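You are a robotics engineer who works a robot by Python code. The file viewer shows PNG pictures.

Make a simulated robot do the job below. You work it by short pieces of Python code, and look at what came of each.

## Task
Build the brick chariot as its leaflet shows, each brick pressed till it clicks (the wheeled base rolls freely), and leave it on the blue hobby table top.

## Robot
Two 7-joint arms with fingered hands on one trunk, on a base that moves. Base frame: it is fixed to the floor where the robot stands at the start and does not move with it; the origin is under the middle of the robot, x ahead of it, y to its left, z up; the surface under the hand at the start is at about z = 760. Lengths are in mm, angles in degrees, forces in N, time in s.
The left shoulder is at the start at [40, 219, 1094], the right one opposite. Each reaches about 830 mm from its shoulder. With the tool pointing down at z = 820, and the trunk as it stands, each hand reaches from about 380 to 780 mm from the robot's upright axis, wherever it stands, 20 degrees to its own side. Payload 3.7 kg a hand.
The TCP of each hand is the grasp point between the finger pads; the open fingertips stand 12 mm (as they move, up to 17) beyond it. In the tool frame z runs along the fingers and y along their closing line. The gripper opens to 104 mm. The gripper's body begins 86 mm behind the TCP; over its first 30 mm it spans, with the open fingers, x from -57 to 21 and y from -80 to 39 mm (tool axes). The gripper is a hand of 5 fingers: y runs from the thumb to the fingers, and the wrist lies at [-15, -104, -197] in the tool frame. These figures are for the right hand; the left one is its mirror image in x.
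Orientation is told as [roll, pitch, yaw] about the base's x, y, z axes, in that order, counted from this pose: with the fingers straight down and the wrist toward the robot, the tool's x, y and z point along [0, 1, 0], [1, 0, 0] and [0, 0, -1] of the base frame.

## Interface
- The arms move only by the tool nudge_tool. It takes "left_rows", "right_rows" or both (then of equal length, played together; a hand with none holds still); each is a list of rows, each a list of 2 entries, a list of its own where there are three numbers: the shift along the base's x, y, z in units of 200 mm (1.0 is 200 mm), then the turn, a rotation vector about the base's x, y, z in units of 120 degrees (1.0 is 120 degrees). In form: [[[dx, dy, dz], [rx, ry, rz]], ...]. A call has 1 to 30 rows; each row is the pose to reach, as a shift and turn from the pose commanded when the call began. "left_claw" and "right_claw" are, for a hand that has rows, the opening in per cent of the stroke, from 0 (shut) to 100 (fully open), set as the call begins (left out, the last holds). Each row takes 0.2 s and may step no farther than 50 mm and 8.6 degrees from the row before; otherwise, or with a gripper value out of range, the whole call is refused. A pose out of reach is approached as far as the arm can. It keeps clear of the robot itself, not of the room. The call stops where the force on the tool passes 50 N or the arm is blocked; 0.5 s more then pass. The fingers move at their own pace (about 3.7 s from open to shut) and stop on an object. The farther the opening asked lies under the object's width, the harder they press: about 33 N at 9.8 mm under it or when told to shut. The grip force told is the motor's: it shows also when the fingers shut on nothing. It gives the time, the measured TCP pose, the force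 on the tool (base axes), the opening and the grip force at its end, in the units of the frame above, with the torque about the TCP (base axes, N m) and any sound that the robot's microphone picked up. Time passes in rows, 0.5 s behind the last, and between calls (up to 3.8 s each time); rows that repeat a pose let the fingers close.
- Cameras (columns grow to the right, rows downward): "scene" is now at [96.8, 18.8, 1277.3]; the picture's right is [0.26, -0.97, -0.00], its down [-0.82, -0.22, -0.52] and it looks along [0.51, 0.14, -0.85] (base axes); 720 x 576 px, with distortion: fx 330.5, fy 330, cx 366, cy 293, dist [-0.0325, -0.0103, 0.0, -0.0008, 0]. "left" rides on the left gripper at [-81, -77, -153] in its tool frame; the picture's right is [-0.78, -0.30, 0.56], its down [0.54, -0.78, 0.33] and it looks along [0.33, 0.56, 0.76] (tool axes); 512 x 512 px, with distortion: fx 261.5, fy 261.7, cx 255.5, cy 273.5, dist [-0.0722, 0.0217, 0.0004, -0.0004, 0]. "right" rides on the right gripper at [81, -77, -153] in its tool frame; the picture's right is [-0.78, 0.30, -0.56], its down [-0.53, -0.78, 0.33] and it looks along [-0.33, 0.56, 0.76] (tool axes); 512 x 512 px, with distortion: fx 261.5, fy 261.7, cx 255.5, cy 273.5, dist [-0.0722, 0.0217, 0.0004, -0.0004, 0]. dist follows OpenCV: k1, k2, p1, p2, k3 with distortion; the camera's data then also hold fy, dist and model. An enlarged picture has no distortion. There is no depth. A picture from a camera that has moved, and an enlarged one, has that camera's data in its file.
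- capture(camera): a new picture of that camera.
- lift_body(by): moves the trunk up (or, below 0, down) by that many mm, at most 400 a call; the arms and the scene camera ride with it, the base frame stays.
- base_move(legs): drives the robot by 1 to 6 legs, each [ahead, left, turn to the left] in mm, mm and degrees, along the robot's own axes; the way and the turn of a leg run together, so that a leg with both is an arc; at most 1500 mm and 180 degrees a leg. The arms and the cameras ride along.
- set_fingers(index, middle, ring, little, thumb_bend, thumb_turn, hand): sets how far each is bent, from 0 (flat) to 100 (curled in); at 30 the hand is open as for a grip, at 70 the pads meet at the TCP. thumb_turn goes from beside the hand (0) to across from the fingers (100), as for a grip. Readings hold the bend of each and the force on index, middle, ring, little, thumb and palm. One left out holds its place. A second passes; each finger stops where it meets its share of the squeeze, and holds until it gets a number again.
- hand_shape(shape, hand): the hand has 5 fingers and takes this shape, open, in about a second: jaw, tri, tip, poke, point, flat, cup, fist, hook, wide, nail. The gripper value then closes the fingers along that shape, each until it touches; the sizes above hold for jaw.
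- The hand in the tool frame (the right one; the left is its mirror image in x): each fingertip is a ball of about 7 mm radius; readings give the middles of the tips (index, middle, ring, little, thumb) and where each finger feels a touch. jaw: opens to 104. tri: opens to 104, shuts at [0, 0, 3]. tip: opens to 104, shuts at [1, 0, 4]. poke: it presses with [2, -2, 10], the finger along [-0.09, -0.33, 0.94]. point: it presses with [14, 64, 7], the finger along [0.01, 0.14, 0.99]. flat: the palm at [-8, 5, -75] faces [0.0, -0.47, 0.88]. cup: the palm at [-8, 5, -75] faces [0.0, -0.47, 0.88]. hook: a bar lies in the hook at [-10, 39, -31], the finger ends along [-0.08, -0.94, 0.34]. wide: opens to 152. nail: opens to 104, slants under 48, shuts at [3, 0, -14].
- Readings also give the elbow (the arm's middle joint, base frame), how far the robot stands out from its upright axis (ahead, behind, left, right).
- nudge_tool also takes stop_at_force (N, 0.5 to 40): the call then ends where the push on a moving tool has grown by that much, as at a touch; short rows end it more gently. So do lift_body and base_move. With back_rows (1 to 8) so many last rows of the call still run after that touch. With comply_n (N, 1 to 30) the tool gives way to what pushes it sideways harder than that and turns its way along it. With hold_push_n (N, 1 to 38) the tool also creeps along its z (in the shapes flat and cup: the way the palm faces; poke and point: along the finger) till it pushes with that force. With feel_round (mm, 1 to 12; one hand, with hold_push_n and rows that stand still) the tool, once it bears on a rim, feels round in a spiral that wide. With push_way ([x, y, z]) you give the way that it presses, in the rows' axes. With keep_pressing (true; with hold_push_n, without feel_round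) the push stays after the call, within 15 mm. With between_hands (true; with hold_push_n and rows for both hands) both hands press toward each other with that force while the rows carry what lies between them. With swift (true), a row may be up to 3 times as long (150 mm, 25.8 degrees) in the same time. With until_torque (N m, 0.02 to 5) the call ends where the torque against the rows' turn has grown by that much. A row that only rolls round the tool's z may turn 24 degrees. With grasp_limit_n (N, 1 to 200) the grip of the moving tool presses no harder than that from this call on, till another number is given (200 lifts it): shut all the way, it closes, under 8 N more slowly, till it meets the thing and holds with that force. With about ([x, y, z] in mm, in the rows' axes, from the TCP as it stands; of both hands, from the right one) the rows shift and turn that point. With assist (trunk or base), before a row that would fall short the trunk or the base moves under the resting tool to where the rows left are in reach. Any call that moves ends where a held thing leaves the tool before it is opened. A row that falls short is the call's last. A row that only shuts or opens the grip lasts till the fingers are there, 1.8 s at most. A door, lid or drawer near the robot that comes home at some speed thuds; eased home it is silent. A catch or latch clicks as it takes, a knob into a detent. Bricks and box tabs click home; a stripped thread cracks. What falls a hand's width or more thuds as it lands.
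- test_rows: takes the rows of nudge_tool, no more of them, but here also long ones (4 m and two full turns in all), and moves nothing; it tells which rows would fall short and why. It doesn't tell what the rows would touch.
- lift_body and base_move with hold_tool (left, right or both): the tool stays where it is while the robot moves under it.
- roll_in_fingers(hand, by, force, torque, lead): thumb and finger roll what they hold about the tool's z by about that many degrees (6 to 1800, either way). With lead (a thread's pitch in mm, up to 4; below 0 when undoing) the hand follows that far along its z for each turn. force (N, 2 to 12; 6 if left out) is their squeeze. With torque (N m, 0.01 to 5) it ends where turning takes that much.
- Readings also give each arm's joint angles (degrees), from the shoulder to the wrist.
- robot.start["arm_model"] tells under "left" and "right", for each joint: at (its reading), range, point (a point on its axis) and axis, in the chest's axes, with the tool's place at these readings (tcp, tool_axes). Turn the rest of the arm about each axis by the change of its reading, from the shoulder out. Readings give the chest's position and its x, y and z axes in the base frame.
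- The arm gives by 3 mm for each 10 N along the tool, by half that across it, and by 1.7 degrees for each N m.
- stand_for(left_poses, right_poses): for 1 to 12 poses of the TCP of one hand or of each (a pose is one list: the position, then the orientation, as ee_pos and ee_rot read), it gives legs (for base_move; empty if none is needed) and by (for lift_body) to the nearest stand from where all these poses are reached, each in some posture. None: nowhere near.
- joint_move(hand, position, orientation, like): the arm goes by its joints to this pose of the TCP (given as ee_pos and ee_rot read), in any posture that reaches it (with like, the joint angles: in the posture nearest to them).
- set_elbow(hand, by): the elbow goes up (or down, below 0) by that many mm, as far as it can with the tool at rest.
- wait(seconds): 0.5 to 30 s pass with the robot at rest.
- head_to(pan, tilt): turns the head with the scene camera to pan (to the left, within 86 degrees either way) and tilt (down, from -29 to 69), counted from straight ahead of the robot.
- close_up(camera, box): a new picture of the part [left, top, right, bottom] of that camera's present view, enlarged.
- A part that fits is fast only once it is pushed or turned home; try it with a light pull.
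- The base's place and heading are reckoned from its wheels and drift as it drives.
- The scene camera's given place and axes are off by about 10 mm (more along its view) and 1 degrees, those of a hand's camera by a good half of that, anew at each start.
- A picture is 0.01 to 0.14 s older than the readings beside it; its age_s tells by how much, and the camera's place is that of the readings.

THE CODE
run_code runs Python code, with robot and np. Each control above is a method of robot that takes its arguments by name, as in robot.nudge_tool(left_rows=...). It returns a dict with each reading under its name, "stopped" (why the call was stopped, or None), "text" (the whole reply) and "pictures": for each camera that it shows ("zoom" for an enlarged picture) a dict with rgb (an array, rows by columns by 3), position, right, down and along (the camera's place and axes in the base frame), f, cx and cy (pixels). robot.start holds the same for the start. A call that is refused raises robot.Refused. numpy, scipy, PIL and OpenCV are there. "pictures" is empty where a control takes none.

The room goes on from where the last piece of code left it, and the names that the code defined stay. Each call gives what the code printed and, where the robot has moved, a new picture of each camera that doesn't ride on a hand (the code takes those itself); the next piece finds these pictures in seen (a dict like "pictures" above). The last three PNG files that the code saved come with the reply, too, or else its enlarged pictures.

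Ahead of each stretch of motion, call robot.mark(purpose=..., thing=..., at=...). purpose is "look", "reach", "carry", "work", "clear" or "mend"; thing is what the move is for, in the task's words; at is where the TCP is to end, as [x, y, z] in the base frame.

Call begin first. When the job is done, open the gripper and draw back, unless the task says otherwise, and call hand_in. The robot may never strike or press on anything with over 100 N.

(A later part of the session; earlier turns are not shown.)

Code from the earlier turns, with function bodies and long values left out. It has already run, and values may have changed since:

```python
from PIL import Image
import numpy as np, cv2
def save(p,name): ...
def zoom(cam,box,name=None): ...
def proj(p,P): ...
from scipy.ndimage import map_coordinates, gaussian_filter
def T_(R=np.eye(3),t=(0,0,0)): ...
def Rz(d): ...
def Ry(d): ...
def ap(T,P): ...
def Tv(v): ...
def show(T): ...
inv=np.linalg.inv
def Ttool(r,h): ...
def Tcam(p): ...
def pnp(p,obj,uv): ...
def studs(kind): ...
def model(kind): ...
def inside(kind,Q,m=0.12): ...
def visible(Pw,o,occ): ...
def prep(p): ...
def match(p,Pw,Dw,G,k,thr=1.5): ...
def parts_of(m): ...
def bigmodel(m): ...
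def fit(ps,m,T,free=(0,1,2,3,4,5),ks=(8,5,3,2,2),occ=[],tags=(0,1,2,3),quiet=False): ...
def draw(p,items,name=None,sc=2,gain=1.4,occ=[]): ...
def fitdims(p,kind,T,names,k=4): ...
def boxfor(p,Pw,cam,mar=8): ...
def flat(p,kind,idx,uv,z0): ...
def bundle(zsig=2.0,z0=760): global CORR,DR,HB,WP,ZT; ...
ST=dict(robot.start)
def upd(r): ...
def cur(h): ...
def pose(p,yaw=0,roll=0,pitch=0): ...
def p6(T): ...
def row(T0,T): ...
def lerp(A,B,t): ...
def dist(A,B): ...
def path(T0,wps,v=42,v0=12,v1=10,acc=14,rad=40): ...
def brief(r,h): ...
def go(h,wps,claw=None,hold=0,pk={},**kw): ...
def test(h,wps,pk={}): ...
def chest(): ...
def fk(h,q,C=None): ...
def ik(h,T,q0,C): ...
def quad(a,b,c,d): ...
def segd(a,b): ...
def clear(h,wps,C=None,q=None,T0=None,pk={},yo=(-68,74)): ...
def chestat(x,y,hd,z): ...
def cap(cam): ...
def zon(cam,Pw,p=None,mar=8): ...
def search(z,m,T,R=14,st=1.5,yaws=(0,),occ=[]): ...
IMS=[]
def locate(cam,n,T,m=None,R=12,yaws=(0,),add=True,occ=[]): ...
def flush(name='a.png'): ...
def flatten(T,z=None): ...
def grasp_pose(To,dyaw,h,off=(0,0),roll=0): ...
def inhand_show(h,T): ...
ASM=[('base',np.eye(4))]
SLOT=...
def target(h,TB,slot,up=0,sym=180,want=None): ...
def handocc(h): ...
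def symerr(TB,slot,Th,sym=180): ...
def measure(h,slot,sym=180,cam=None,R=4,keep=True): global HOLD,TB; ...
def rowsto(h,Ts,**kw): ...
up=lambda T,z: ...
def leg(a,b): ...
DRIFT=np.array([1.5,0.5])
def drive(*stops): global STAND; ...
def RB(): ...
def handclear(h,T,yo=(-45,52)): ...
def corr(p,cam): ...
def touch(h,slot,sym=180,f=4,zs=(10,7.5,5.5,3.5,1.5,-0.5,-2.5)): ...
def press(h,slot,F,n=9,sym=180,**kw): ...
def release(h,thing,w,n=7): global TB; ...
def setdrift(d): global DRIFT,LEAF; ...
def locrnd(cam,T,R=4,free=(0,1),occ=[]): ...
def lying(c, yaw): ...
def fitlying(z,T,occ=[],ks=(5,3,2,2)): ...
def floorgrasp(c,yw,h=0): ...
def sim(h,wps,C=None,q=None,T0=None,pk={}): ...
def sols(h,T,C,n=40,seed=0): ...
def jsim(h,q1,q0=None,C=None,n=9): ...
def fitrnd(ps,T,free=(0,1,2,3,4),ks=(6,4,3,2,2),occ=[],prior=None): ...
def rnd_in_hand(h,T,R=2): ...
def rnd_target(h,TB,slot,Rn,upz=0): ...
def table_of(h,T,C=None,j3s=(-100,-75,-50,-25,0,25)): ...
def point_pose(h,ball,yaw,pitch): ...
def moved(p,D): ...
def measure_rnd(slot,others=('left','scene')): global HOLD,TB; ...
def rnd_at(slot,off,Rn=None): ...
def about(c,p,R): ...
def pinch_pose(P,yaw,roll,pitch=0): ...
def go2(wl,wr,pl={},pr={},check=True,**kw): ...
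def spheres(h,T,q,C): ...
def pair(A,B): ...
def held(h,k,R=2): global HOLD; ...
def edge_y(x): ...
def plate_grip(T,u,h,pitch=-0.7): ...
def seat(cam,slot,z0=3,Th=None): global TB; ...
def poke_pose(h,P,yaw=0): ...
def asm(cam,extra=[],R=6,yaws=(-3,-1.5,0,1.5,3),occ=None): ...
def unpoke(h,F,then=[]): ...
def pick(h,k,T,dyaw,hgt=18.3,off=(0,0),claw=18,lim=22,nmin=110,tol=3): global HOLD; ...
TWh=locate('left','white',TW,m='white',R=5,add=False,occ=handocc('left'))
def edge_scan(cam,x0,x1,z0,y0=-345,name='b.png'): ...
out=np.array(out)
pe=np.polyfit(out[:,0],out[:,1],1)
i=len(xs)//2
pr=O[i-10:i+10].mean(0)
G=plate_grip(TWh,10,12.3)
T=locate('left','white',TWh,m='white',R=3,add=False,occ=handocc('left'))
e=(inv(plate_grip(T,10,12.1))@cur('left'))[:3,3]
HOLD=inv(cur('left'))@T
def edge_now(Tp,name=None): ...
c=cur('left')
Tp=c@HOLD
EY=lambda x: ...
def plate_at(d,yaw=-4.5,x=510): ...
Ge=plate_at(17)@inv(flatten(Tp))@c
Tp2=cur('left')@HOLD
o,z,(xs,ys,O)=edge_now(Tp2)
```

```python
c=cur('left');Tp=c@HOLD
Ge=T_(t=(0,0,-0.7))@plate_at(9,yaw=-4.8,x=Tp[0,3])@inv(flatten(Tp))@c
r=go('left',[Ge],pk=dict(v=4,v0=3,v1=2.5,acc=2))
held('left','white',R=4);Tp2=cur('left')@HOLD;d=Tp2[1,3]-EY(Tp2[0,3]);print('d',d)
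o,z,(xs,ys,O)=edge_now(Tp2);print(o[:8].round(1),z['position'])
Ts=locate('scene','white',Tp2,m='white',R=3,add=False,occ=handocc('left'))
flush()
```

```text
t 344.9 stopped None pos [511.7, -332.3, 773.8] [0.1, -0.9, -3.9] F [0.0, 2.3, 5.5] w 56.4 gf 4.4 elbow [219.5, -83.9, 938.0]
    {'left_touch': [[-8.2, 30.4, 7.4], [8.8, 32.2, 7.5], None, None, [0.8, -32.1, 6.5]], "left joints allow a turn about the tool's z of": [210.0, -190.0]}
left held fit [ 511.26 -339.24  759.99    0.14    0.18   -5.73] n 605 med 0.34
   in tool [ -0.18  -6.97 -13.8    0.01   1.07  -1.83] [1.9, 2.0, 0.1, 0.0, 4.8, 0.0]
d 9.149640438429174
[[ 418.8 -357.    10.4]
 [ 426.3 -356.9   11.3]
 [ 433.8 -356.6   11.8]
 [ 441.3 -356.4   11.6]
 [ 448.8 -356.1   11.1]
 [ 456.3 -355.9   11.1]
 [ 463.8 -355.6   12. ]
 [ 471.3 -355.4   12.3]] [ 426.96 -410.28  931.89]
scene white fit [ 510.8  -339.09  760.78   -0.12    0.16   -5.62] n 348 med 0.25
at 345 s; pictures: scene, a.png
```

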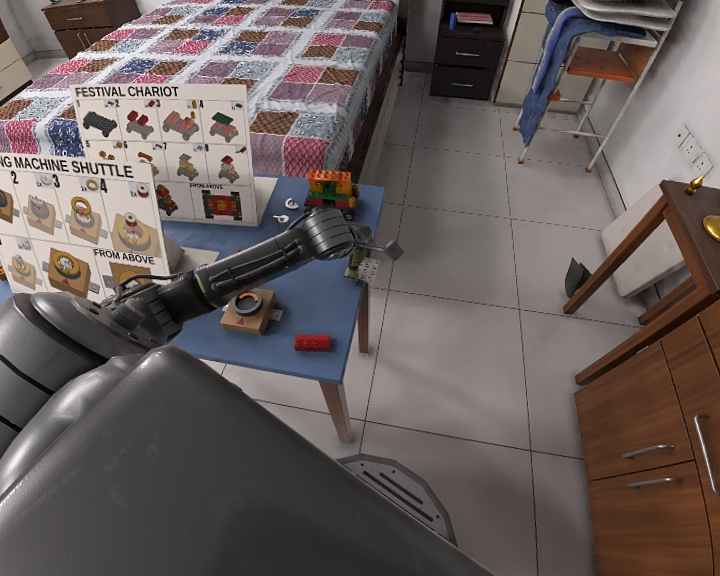

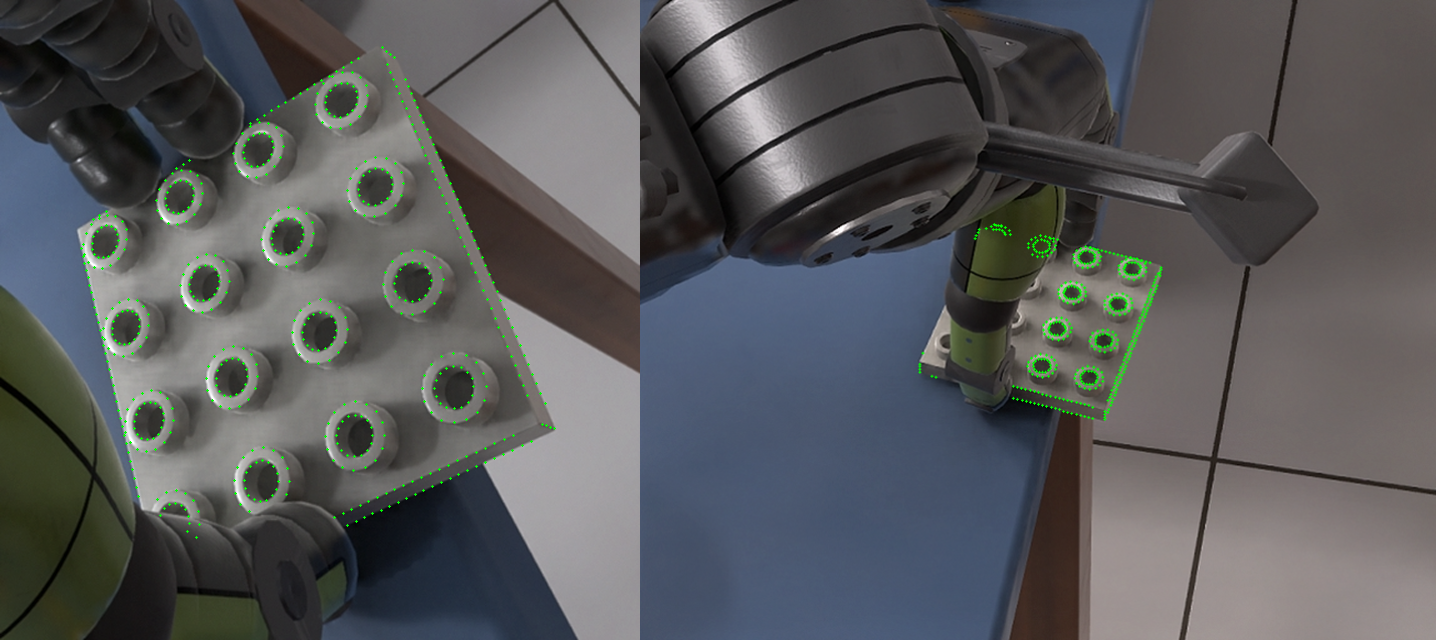

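```python
c=cur('left')
robot.mark(purpose='reach',thing='white 4x4 plate',at=plate_grip(Tp2,-20,7.5)[:3,3].tolist())
r=rowsto('left',[T_(t=(0,0.3,0.7))@c,T_(t=(0,0.5,1.5))@c,T_(t=(0,0.5,2.2))@c],left_claw=74/1.04)
T=locate('left','white',Tp2,m='white',R=3,add=False,occ=handocc('left'));print('d',T[1,3]-EY(T[0,3]),inhand_show('left',T),ST['left_fingertips']);flush()
```

```text
t 347.5 stopped None pos [511.0, -331.6, 772.2] [0.2, -1.0, -3.9] F [0.4, -0.8, -0.2] w 73.6 gf 0.0 elbow [219.5, -83.9, 938.0]
    {"left joints allow a turn about the tool's z of": [210.0, -190.0]}
left white fit [ 510.9  -339.98  759.47    0.25   -0.2    -4.79] n 652 med 0.34
d 8.419629356659641 [  0.24  -8.41 -12.71   0.03   0.8   -0.89] [[-7.6, 44.4, 4.0], [9.1, 44.8, 3.7], [24.0, -6.1, -55.6], [36.0, -7.7, -61.8], [0.2, -45.7, 3.2]]
at 348 s; pictures: scene, a.png
```

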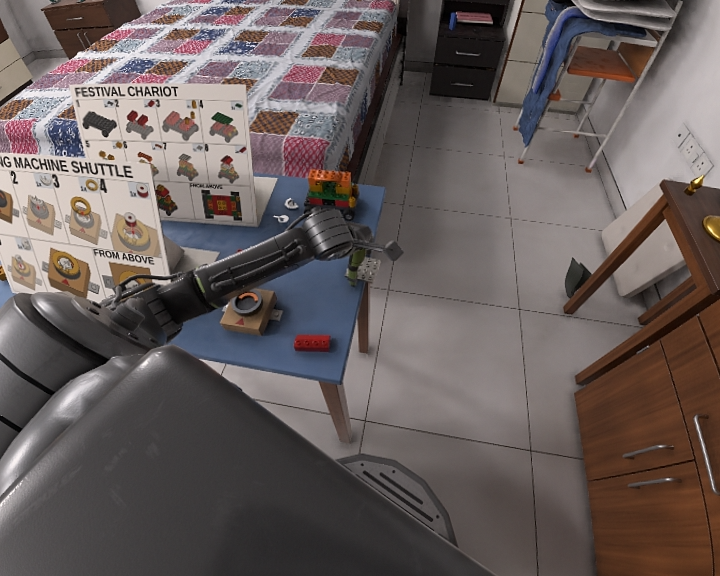

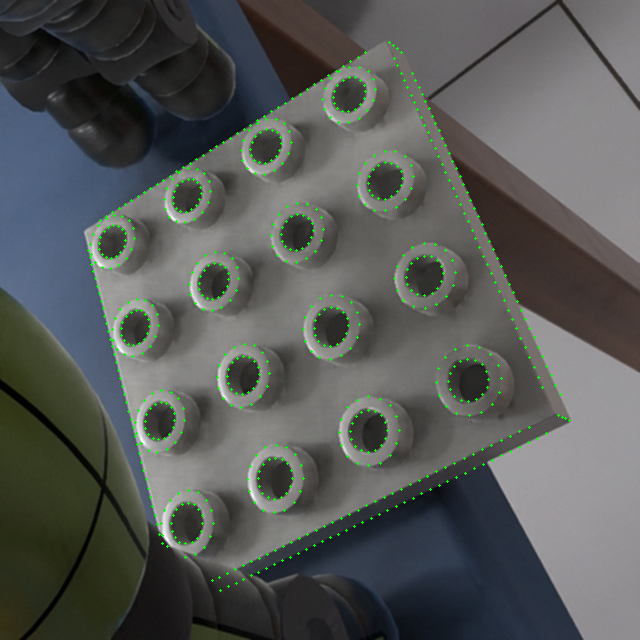

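```python
G=plate_grip(T,-19.8,7.6)
r=go('left',[plate_grip(T,-20.3,13),G],pk=dict(v=10,v0=6,v1=3,acc=4,rad=4))
T=locate('left','white',T,m='white',R=3,add=False,occ=handocc('left'));print('d',T[1,3]-EY(T[0,3]),inhand_show('left',T),ST['left_fingertips'],ST['left_finger forces']);flush()
```

```text
t 348.9 stopped None pos [510.0, -361.5, 767.8] [0.0, -0.4, -4.4] F [0.4, 0.3, -0.2] w 73.5 gf 0.0 elbow [229.7, -102.4, 928.3]
    {"left joints allow a turn about the tool's z of": [210.0, -110.0]}
left white fit [ 511.7  -340.84  759.36   -0.12   -0.31   -4.92] n 402 med 0.33
d 7.5326128751620445 [ 0.05 20.73 -8.44 -0.12  0.09 -0.52] [[-7.6, 44.4, 4.0], [9.1, 44.8, 3.7], [24.3, -7.0, -54.5], [36.0, -7.7, -61.8], [0.2, -45.7, 3.2]] [0.0, 0.1, 0.0, 0.0, 0.0, 0.0]
at 349 s; pictures: scene, a.png
```

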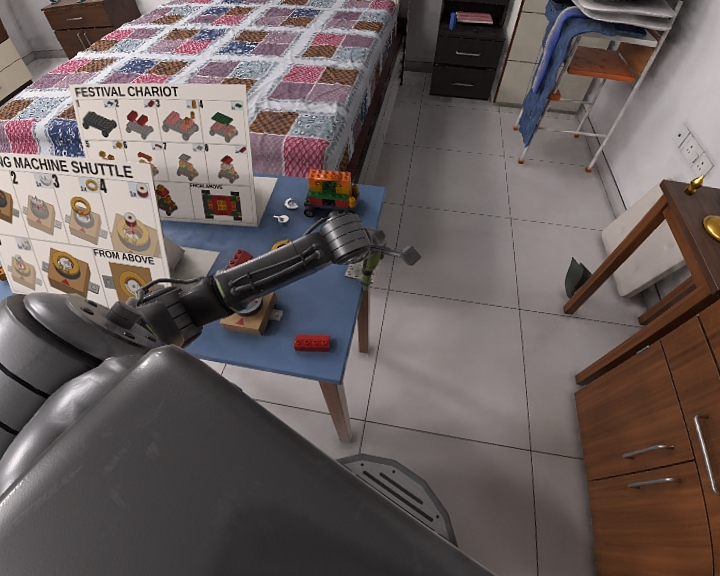

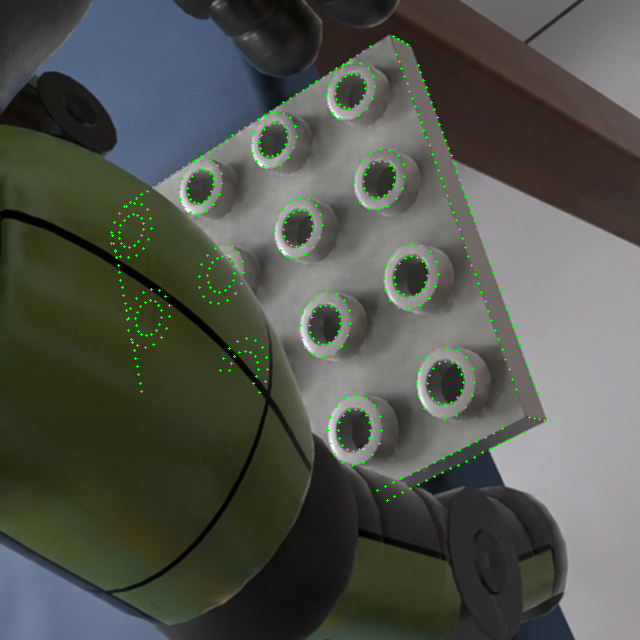

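```python
c=cur('left')
r=go('left',[T_(t=(0.1,1.4,-1.1))@c],claw=50,hold=4,grasp_limit_n=14)
HOLD=inv(cur('left'))@T;e=held('left','white',R=3);print(ST['left_fingertips']);flush()
```

```text
t 351.0 stopped None pos [509.3, -359.0, 766.6] [0.0, -0.5, -4.4] F [-0.1, -1.2, 1.6] w 57.5 gf 13.7 elbow [230.0, -104.0, 925.1]
    {'left_mean force': [0.15, -0.93, 0.75], 'left_touch': [[-8.3, 32.4, 4.6], [10.4, 33.1, 3.8], None, None, [-0.7, -30.6, 3.0]], 'right_mean force': [-0.11, -0.01, -0.1], "left joints allow a turn about the tool's z of": [210.0, -110.0]}
left held fit [ 512.06 -339.94  758.67    0.01   -0.45   -4.64] n 374 med 0.36
   in tool [ 1.22 19.21 -7.94  0.    0.05 -0.24] [7.0, 8.2, 0.0, 0.0, 14.1, 0.0]
[[-7.9, 37.1, 4.4], [9.0, 36.7, 4.0], [25.1, -5.7, -65.0], [36.5, -5.6, -69.1], [-1.5, -34.9, 3.3]]
at 351 s; pictures: scene, a.png
```

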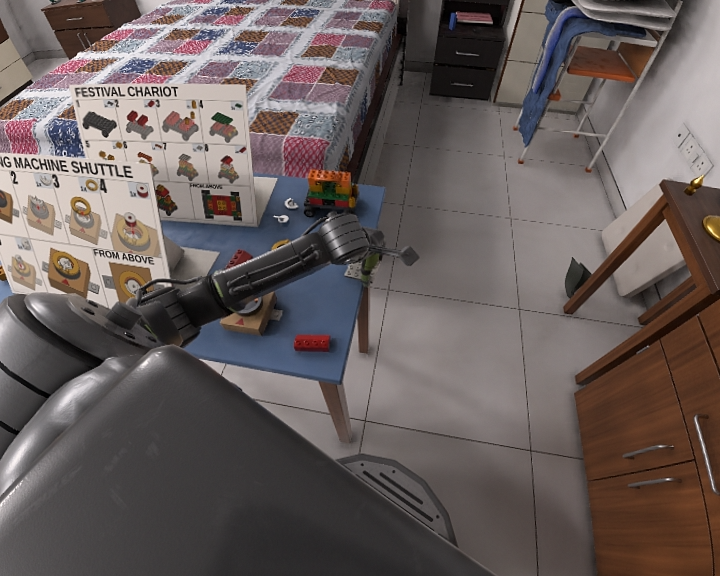

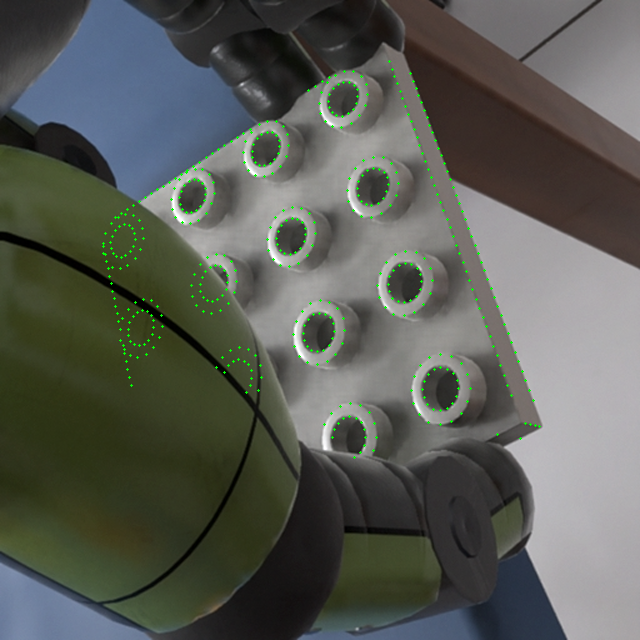

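```python
c=cur('left')
TB=asm('scene',R=4,yaws=(0,));IMS.clear()
G=target('left',TB,'white',sym=90,want=4)
robot.mark(purpose='carry',thing='white 4x4 plate',at=G[:3,3].tolist())
r=go('left',[up(c,16),T_(t=(0,30,30))@c],pk=dict(v=14,v0=5,v1=10,acc=5,rad=9))
e=held('left','white',R=3);flush()
```

```text
scene asm fit [ 694.83 -219.4   782.74   -0.      0.01    4.62] n 1513 med 0.28
t 352.5 stopped None pos [510.3, -327.7, 796.3] [0.0, -0.3, -4.4] F [0.6, 0.3, -0.3] w 57.6 gf 14.1 elbow [225.3, -76.2, 944.8]
    {'left_touch': [[-7.8, 31.9, 4.5], [9.0, 32.3, 3.9], None, None, [-1.7, -30.5, 2.7]], "left joints allow a turn about the tool's z of": [220.0, -110.0]}
left held fit [ 512.68 -308.88  788.11   -1.47   -0.13   -4.46] n 374 med 0.35
   in tool [ 0.89 18.95 -8.2  -1.47  0.17 -0.06] [7.0, 6.8, 0.0, 0.0, 13.6, 0.0]
at 352 s; pictures: scene, a.png
```

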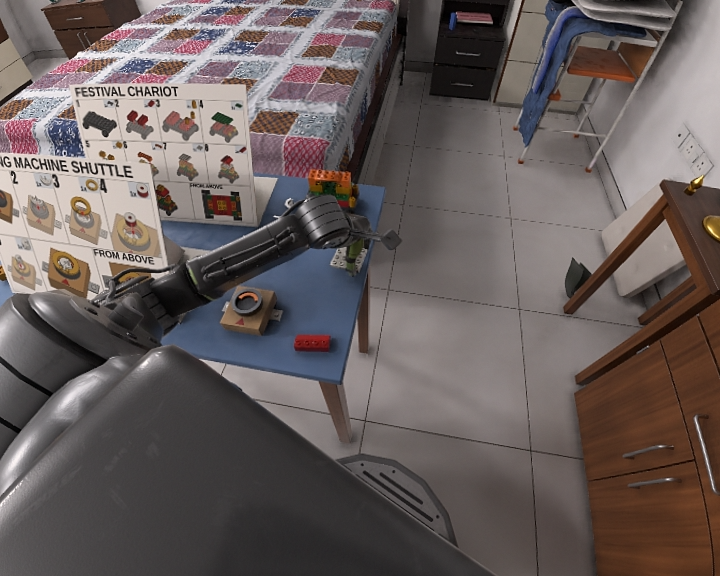

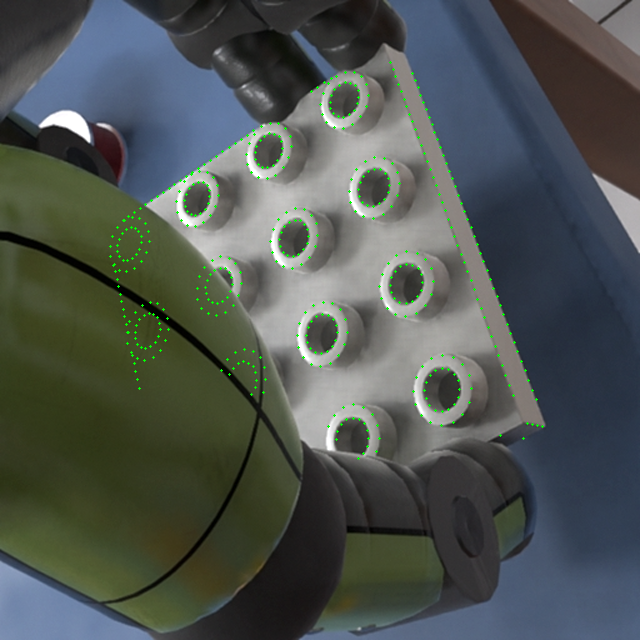

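```python
c=cur('left')
G=target('left',TB,'white',sym=90,want=4)
wps=[pose((570,-280,G[2,3]+36),0),up(G,40),up(G,13)]
r=test('left',wps,pk=dict(v=32,v0=12,v1=6,acc=9,rad=35));assert 'every row is in reach' in r['text'];clear('left',wps)
r=go('left',wps,pk=dict(v=32,v0=12,v1=6,acc=9,rad=35))
Tb,Th=measure('left','white',sym=90,R=5)
Tb_,Th_=measure('left','white',sym=90,cam='scene',R=4,keep=False);flush()
```

```text
12 rows: every row is in reach
left fingertips at the last pose, as now bent (base frame): [[732.0, -244.0, 873.0], [731.0, -227.0, 874.0], [688.0, -216.0, 943.0], [687.0, -205.0, 948.0], [659.0, -243.0, 874.0]]
{'fing': 165, 'thumb': 171, 'body': 129, 'cam': 267, 'upper': 83, 'fore': 100, 'ik': 0} q [ 46.  43. -23.  72.  30. -74.  29.] elbow [ 325. -132. 1004.] wrist [ 590. -237. 1074.]
t 356.0 stopped None pos [695.8, -240.6, 876.5] [1.5, -0.4, 4.5] F [0.2, 0.1, -0.4] w 57.1 gf 14.0 elbow [321.3, -129.1, 1002.1]
    {'left_touch': [[-9.1, 32.1, 3.8], [8.8, 32.5, 3.9], None, None, [-0.9, -30.6, 3.1]], "left joints allow a turn about the tool's z of": [70.0, -80.0]}
left held fit [ 695.54 -221.19  868.21   -0.37   -0.62    3.89] n 361 med 0.35
left asm fit [ 696.03 -220.05  782.15    0.21   -0.07    4.68] n 788 med 0.33
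  brick vs slot [-0.48 -0.78 12.46 -0.58 -0.55 -0.79]  in tool [ 1.21 19.14 -8.81 -1.87 -0.23 -0.61]
scene held fit [ 694.73 -220.54  869.21   -0.33   -0.18    4.  ] n 314 med 0.18
scene asm fit [ 694.98 -219.25  782.41    0.02    0.1     4.67] n 1230 med 0.31
  brick vs slot [-0.52 -1.23 13.2  -0.35 -0.28 -0.67]  in tool [ 0.45 19.89 -7.81 -1.83  0.21 -0.51]
at 356 s; pictures: scene
```

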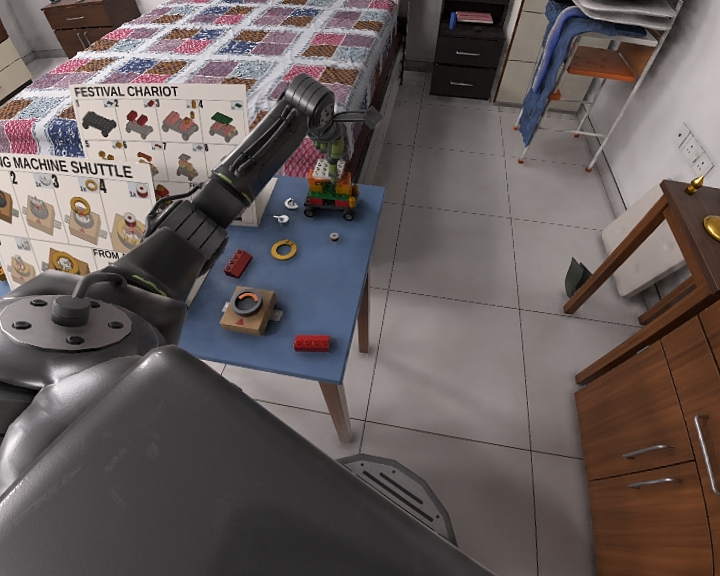

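```python
e=touch('left','white',sym=90,zs=(9.5,7,5,3.5,2,0.5,-1),f=3);print(e);flush()
Tb_,Th_=measure('left','white',sym=90,cam='scene',R=4,keep=False);flush('b.png')
```

```text
t 358.2 stopped stopped in row 7 (left hand): the force on the tool changed by as much as was asked; the commanded pose now lies on the row's line, as far along as the tool got pos [696.4, -240.0, 865.6] [2.0, 0.2, 5.4] F [1.9, 0.7, 0.9] w 56.7 gf 14.3 elbow [323.0, -135.6, 1000.0]
    {'left_touch': [[-10.1, 31.7, 4.5], [9.2, 33.3, 3.5], None, None, [-1.2, -30.9, 2.7]], "left joints allow a turn about the tool's z of": [70.0, -80.0], 'stopped in row 7 (left hand)': "the force on the tool changed by as much as was asked; the commanded pose now lies on the row's line, as far along as the tool got"}
left held fit [ 695.78 -220.6   858.18    0.94    0.15    4.74] n 364 med 0.30
left asm fit [ 695.53 -220.79  781.91    0.23   -0.1     4.81] n 742 med 0.28
  brick vs slot [ 0.4   0.48  2.68  0.71  0.24 -0.08]  in tool [ 1.24 19.11 -8.08 -1.06 -0.08 -0.66]
[ 0.4   0.48  2.68  0.71  0.24 -0.08]
scene held fit [ 695.94 -219.18  858.9     0.97    0.42    4.9 ] n 297 med 0.17
scene asm fit [ 694.92 -219.55  782.29    0.03    0.1     4.87] n 1214 med 0.30
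  brick vs slot [0.92 0.32 3.02 0.94 0.33 0.03]  in tool [ 1.52 20.52 -7.41 -1.03  0.2  -0.51]
at 358 s; pictures: scene, a.png, b.png
```

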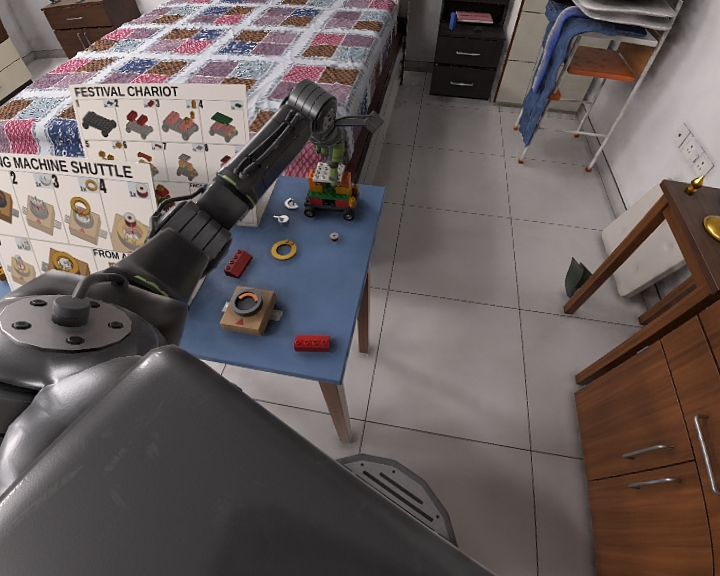

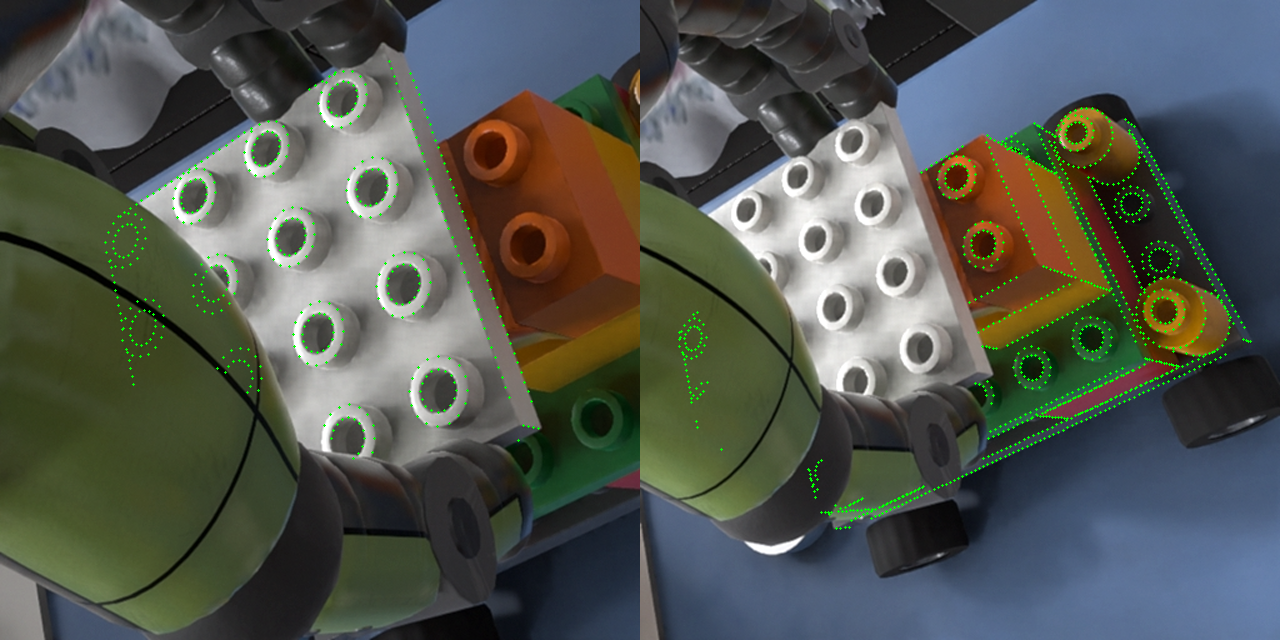

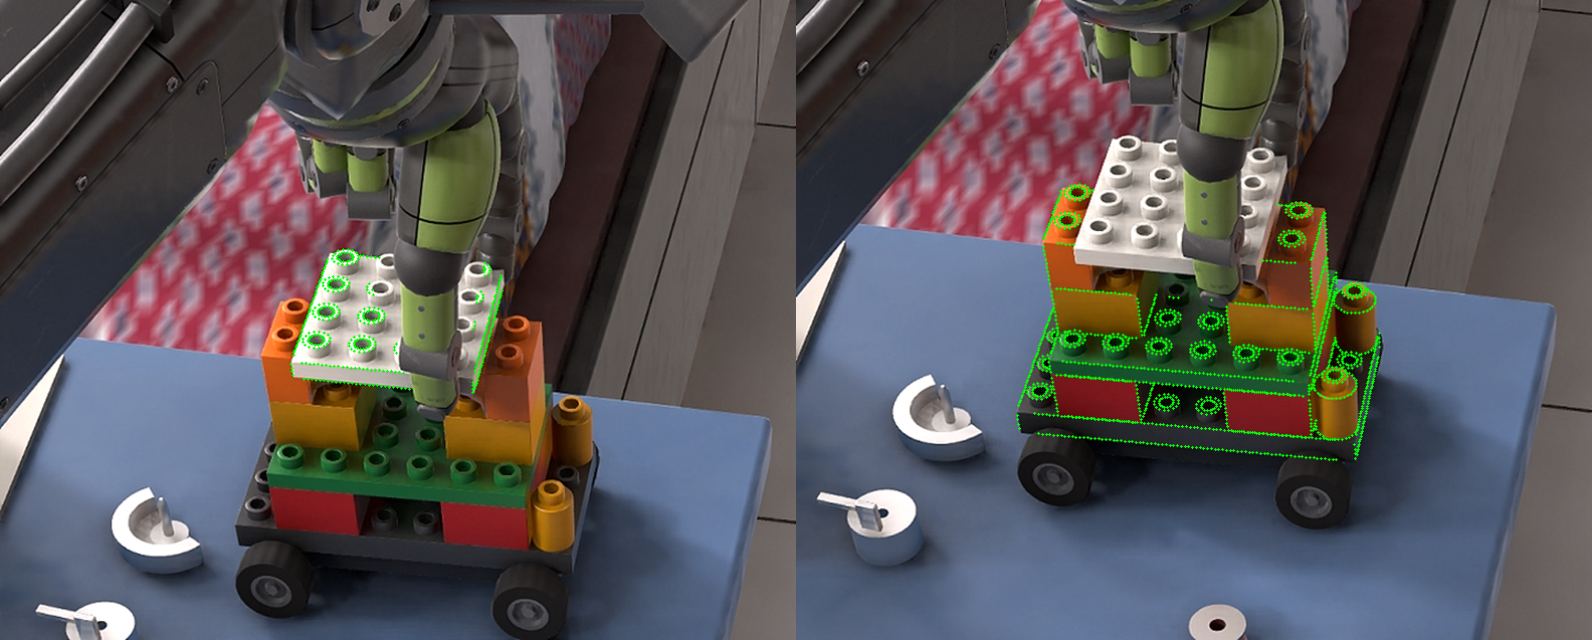

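```python
c=cur('left')
robot.mark(purpose='clear',thing='white 4x4 plate',at=(c[:3,3]+[0,0,22]).tolist())
r=go('left',[],claw=72,hold=1)
Th,e=seat('left','white',z0=3);flush()
```

```text
t 359.6 stopped None pos [695.2, -238.4, 865.2] [2.0, 0.3, 5.5] F [-0.2, 0.2, 0.4] w 71.8 gf 0.0 elbow [323.0, -135.6, 1000.0]
    {'left_mean force': [0.04, -0.05, 0.45], 'right_mean force': [0.06, 0.03, 0.13], "left joints allow a turn about the tool's z of": [70.0, -80.0]}
left asm fit [ 694.38 -219.28  781.96    0.18   -0.02    4.85] n 757 med 0.32
left piece fit [ 694.68 -219.18  858.42    0.72    0.17    4.74] n 415 med 0.33
  piece vs slot [ 0.34  0.33  2.86  0.53  0.19 -0.12]
at 360 s; pictures: scene, a.png
```

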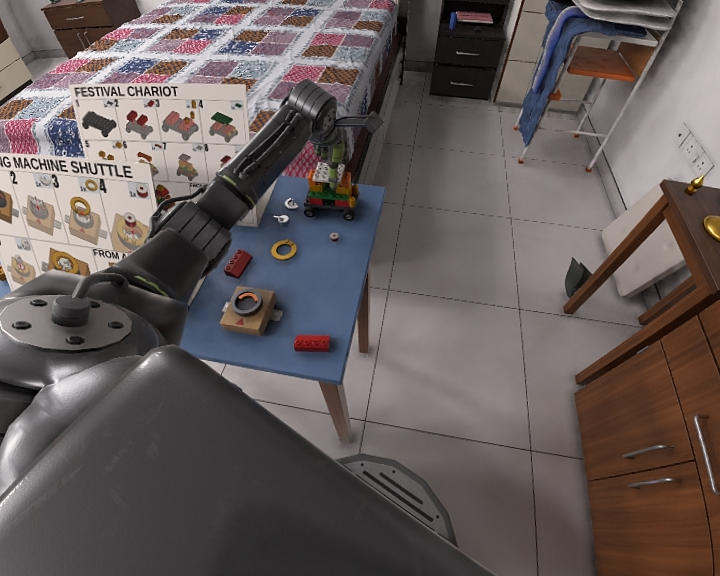

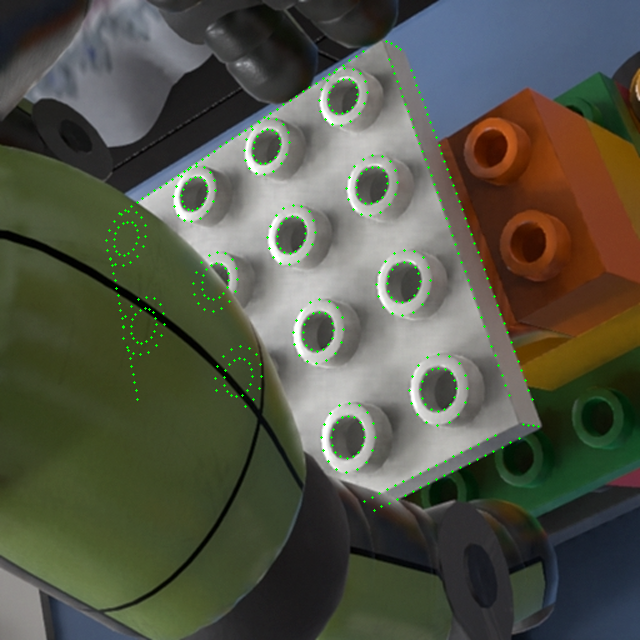

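```python
c=cur('left')
Gp=pose(ap(flatten(Th),[0,0,29]),show(Th)[5])
robot.mark(purpose='reach',thing='white 4x4 plate',at=up(Gp,-8)[:3,3].tolist())
r=rowsto('left',[up(c,10),T_(t=(0,2,22))@c])
r=go('left',[Gp],claw=2,hold=3,pk=dict(v=4,v0=3,v1=3,acc=1))
print(ST['left_fingertips'],ST['left_finger forces'])
Th,e=seat('left','white',z0=3);flush()
```

```text
t 360.4 stopped None pos [695.6, -237.9, 889.2] [2.0, 0.2, 5.5] F [0.2, 0.1, 0.7] w 70.9 gf 0.1 elbow [329.1, -131.8, 1010.1]
    {"left joints allow a turn about the tool's z of": [70.0, -80.0]}
t 362.7 stopped None pos [694.8, -218.2, 885.9] [0.2, -0.1, 4.4] F [0.3, -0.1, 0.3] w 12.9 gf 0.0 elbow [322.3, -117.1, 1007.2]
    {'left_mean force': [0.01, -0.32, 0.01], 'right_mean force': [0.26, 0.12, -0.19], "left joints allow a turn about the tool's z of": [70.0, -80.0]}
[[-8.9, 10.7, 4.2], [8.9, 10.8, 3.6], [24.9, -6.3, -55.6], [36.4, -7.2, -61.7], [-0.1, -16.5, 2.8]] [0.0, 0.0, 0.0, 0.0, 0.0, 0.0]
left asm fit [ 695.   -219.95  782.39    0.17   -0.03    4.85] n 897 med 0.30
left piece fit [ 695.11 -219.98  859.26    0.97    0.4     4.74] n 386 med 0.31
  piece vs slot [ 0.14  0.19  3.27  0.8   0.43 -0.11]
at 363 s; pictures: scene, a.png
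```

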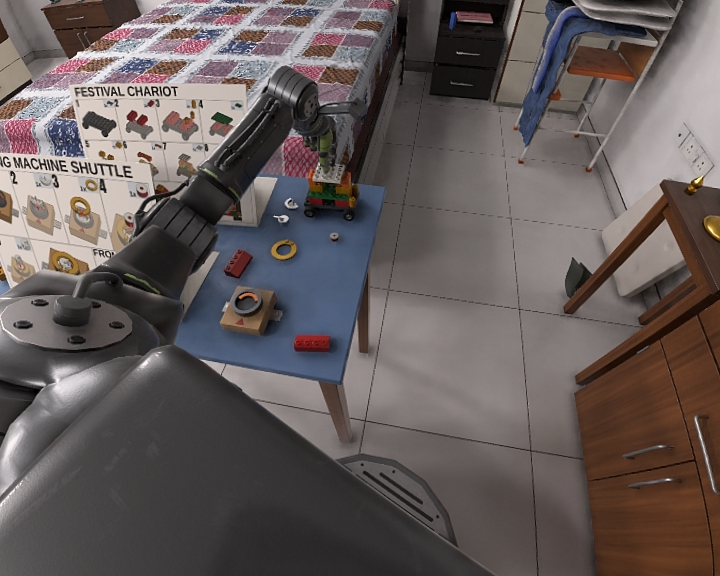

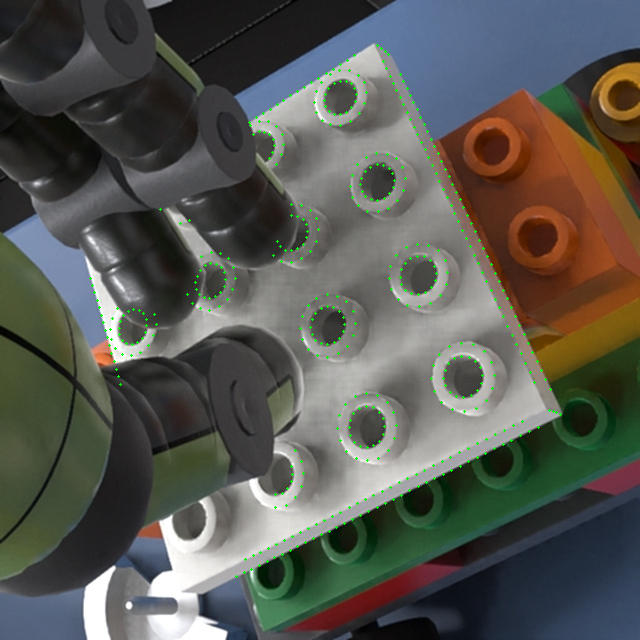

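```python
Gp=pose(ap(flatten(Th),[-1,0,21.3]),show(Th)[5],0,-4)
robot.mark(purpose='work',thing='white 4x4 plate',at=up(Gp,-3)[:3,3].tolist())
rr_=robot.capture(camera='left');print({k:v for k,v in rr_.items() if 'left_finger' in k or 'width' in k or 'opening' in k})
r=rowsto('left',[up(Gp,z) for z in (3.5,1.5,0,-1.5,-3,-4.5)],stop_at_force=4)
print(ST['left_fingertips'],ST['left_finger forces'])
Th,e=seat('left','white',z0=3);flush()
```

```text
{}
t 364.6 stopped stopped in row 6 (left hand): the force on the tool changed by as much as was asked; the commanded pose now lies on the row's line, as far along as the tool got pos [695.1, -219.9, 880.8] [-0.2, -3.7, 4.7] F [-0.4, 0.0, -0.9] w 0.0 gf 14.7 elbow [310.9, -111.4, 999.7]
    {"left joints allow a turn about the tool's z of": [70.0, -90.0], 'stopped in row 6 (left hand)': "the force on the tool changed by as much as was asked; the commanded pose now lies on the row's line, as far along as the tool got"}
[[-9.4, 0.7, 4.3], [8.3, 1.8, 3.7], [24.7, -5.5, -63.9], [36.9, -4.6, -68.5], [-0.7, -4.3, 2.2]] [0.1, 0.1, 0.1, 0.1, 0.0, 0.1]
left asm fit [ 696.72 -221.12  782.25    0.21   -0.23    4.87] n 912 med 0.29
left piece fit [ 696.73 -221.23  858.75    0.09   -1.08    4.69] n 334 med 0.36
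  piece vs slot [ 0.3   0.16  2.9  -0.11 -0.85 -0.17]
at 365 s; pictures: scene, a.png
```

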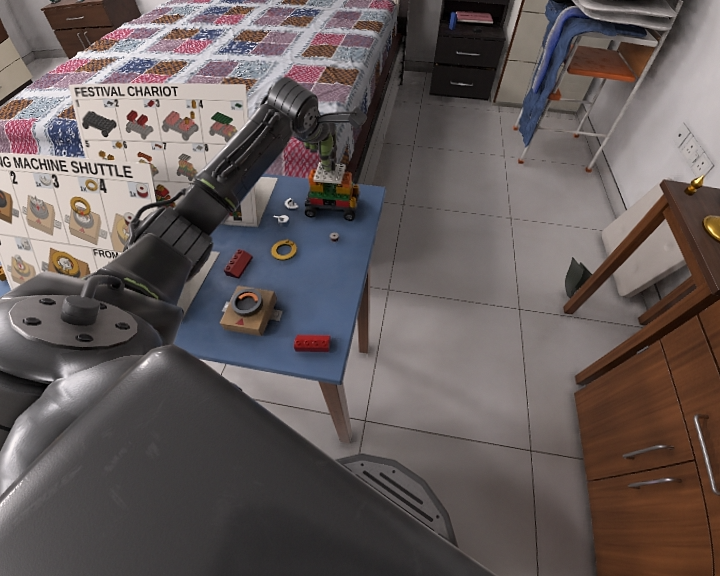

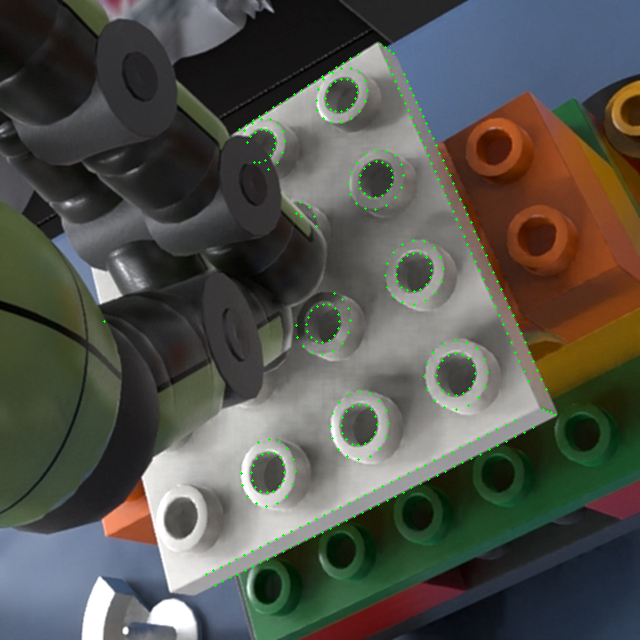

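```python
r=rowsto('left',[cur('left')]*9,hold_push_n=30,push_way=[0,0,-1])
print(r.get('heard'),ST['left_fingertips'],ST['left_finger forces'])
Th,e=seat('left','white',z0=1);flush()
```

```text
t 366.8 stopped None pos [694.2, -220.5, 875.7] [-0.4, -5.1, 4.7] F [-4.4, -0.4, 30.0] w 0.0 gf 4.6 elbow [306.6, -114.6, 991.2]
    {'left_mean force': [-3.69, -0.18, 20.64], 'right_mean force': [0.02, -0.14, 0.15], "left joints allow a turn about the tool's z of": [70.0, -90.0], 'heard': 'click'}
click [[-9.0, -0.8, 2.7], [8.4, 0.3, 3.2], [25.1, -5.3, -60.3], [37.0, -6.2, -65.2], [-0.1, -2.9, 0.8]] [0.1, 0.0, 0.0, 0.0, 0.0, 0.0]
left asm fit [ 695.09 -220.81  783.68    0.16   -0.09    4.9 ] n 935 med 0.29
left piece fit [ 695.25 -220.92  856.93    0.     -0.33    4.78] n 323 med 0.34
  piece vs slot [ 0.27  0.08 -0.34 -0.16 -0.24 -0.12]
at 367 s; pictures: scene, a.png
```

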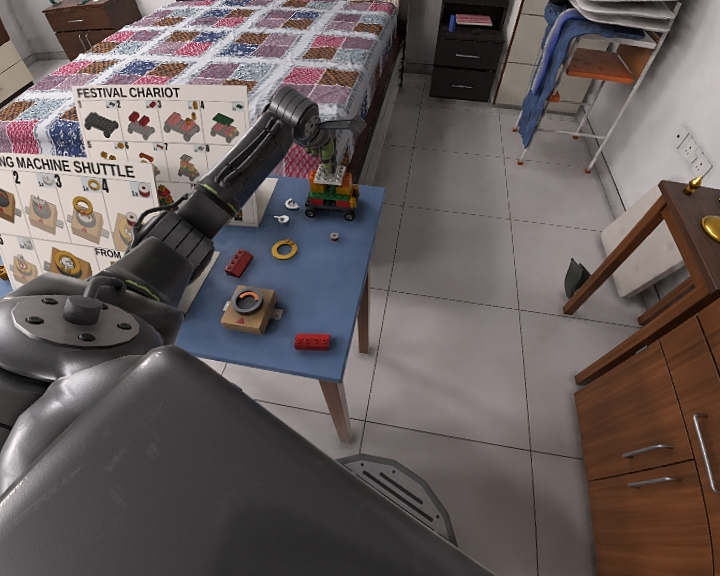

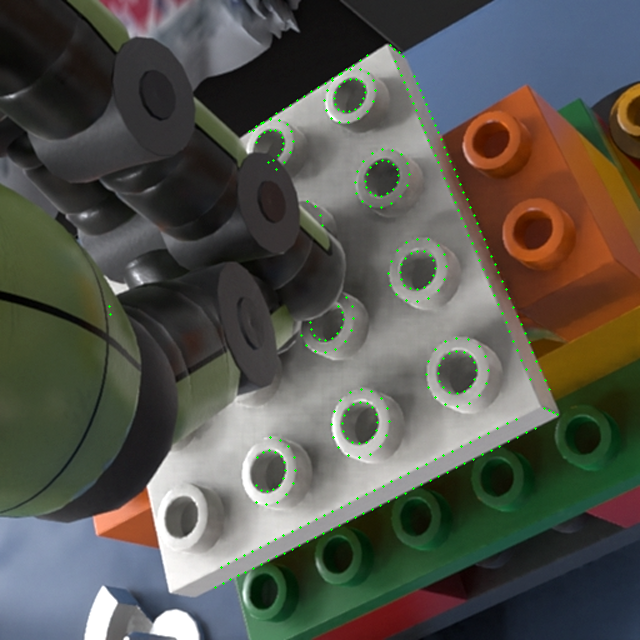

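```python
ASM.append(SLOT['white'])
SL1=locate('scene','sl1',T_(t=(*DRIFT,0))@WP['sl1'],m='slope',R=7.5,yaws=(-2,0,2),add=False)
SL2=locate('scene','sl2',T_(t=(*DRIFT,0))@WP['sl2'],m='slope',R=7.5,yaws=(-2,0,2),add=False)
flush()
print(SLOT['sa'],SLOT['sb'],list(SLOT))
zL=zoom('scene',[150,200,330,350],'b.png')
c=cur('left')
for ro in (0,8,12,16):
    G=grasp_pose(flatten(SL1,760),0,13,(0,1),roll=ro);print(ro,end=' ')
    clear('left',[up(c,50),pose((520,-150,860),-4,ro),T_(t=(0,-8,35))@G,G],yo=(-62,68))
G=grasp_pose(flatten(SL2,760),-180,13,(0,1))
wps=[up(c,50),pose((450,-290,900),-50),up(G,60),G]
clear('left',wps);test('left',wps)
```

```text
scene sl1 fit [463.46 -67.47 759.09   0.08  -0.09  -5.31] n 286 med 0.17
scene sl2 fit [ 315.31 -286.74  760.15   -0.24    0.3   100.98] n 303 med 0.16
('slope', array([[  1.,   0.,   0.,   0.],
       [  0.,   1.,   0., -16.],
       [  0.,   0.,   1.,  80.],
       [  0.,   0.,   0.,   1.]])) ('slope', array([[-1., -0.,  0.,  0.],
       [ 0., -1.,  0., 16.],
       [ 0.,  0.,  1., 80.],
       [ 0.,  0.,  0.,  1.]])) ['red1', 'red2', 'rn1', 'rn2', 'green', 'ya', 'yb', 'arch', 'white', 'sa', 'sb', 'top']
0 {'fing': 54, 'thumb': 51, 'body': -4, 'cam': 103, 'upper': 87, 'fore': 13, 'ik': 0} q [-32.  47.  32. 104.  50. -55.   6.] elbow [ 70.  -6. 973.] wrist [361. -42. 970.]
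8 {'fing': 53, 'thumb': 60, 'body': 11, 'cam': 123, 'upper': 87, 'fore': 33, 'ik': 0} q [-34.  50.  28. 108.  39. -54.  15.] elbow [ 75.   4. 988.] wrist [358. -69. 970.]
12 {'fing': 53, 'thumb': 65, 'body': 18, 'cam': 132, 'upper': 87, 'fore': 43, 'ik': 0} q [-35.  53.  25. 109.  33. -55.  21.] elbow [ 80.   9. 997.] wrist [357. -83. 969.]
16 {'fing': 53, 'thumb': 71, 'body': 24, 'cam': 141, 'upper': 87, 'fore': 54, 'ik': 0} q [-36.  55.  22. 111.  27. -56.  26.] elbow [  87.   15. 1007.] wrist [356. -97. 967.]
{'fing': 143, 'thumb': 151, 'body': 107, 'cam': 238, 'upper': 87, 'fore': 92, 'ik': 0} q [-33.  52.  12. 126.  74. -60. -44.] elbow [ 82.   4. 988.] wrist [ 309. -182.  970.]
17 rows: every row is in reach
left fingertips at the last pose, as now bent (base frame): [[305.0, -286.0, 746.0], [323.0, -284.0, 746.0], [337.0, -276.0, 809.0], [349.0, -273.0, 815.0], [314.0, -284.0, 748.0]]
at 367 s; pictures: scene, a.png, b.png
```

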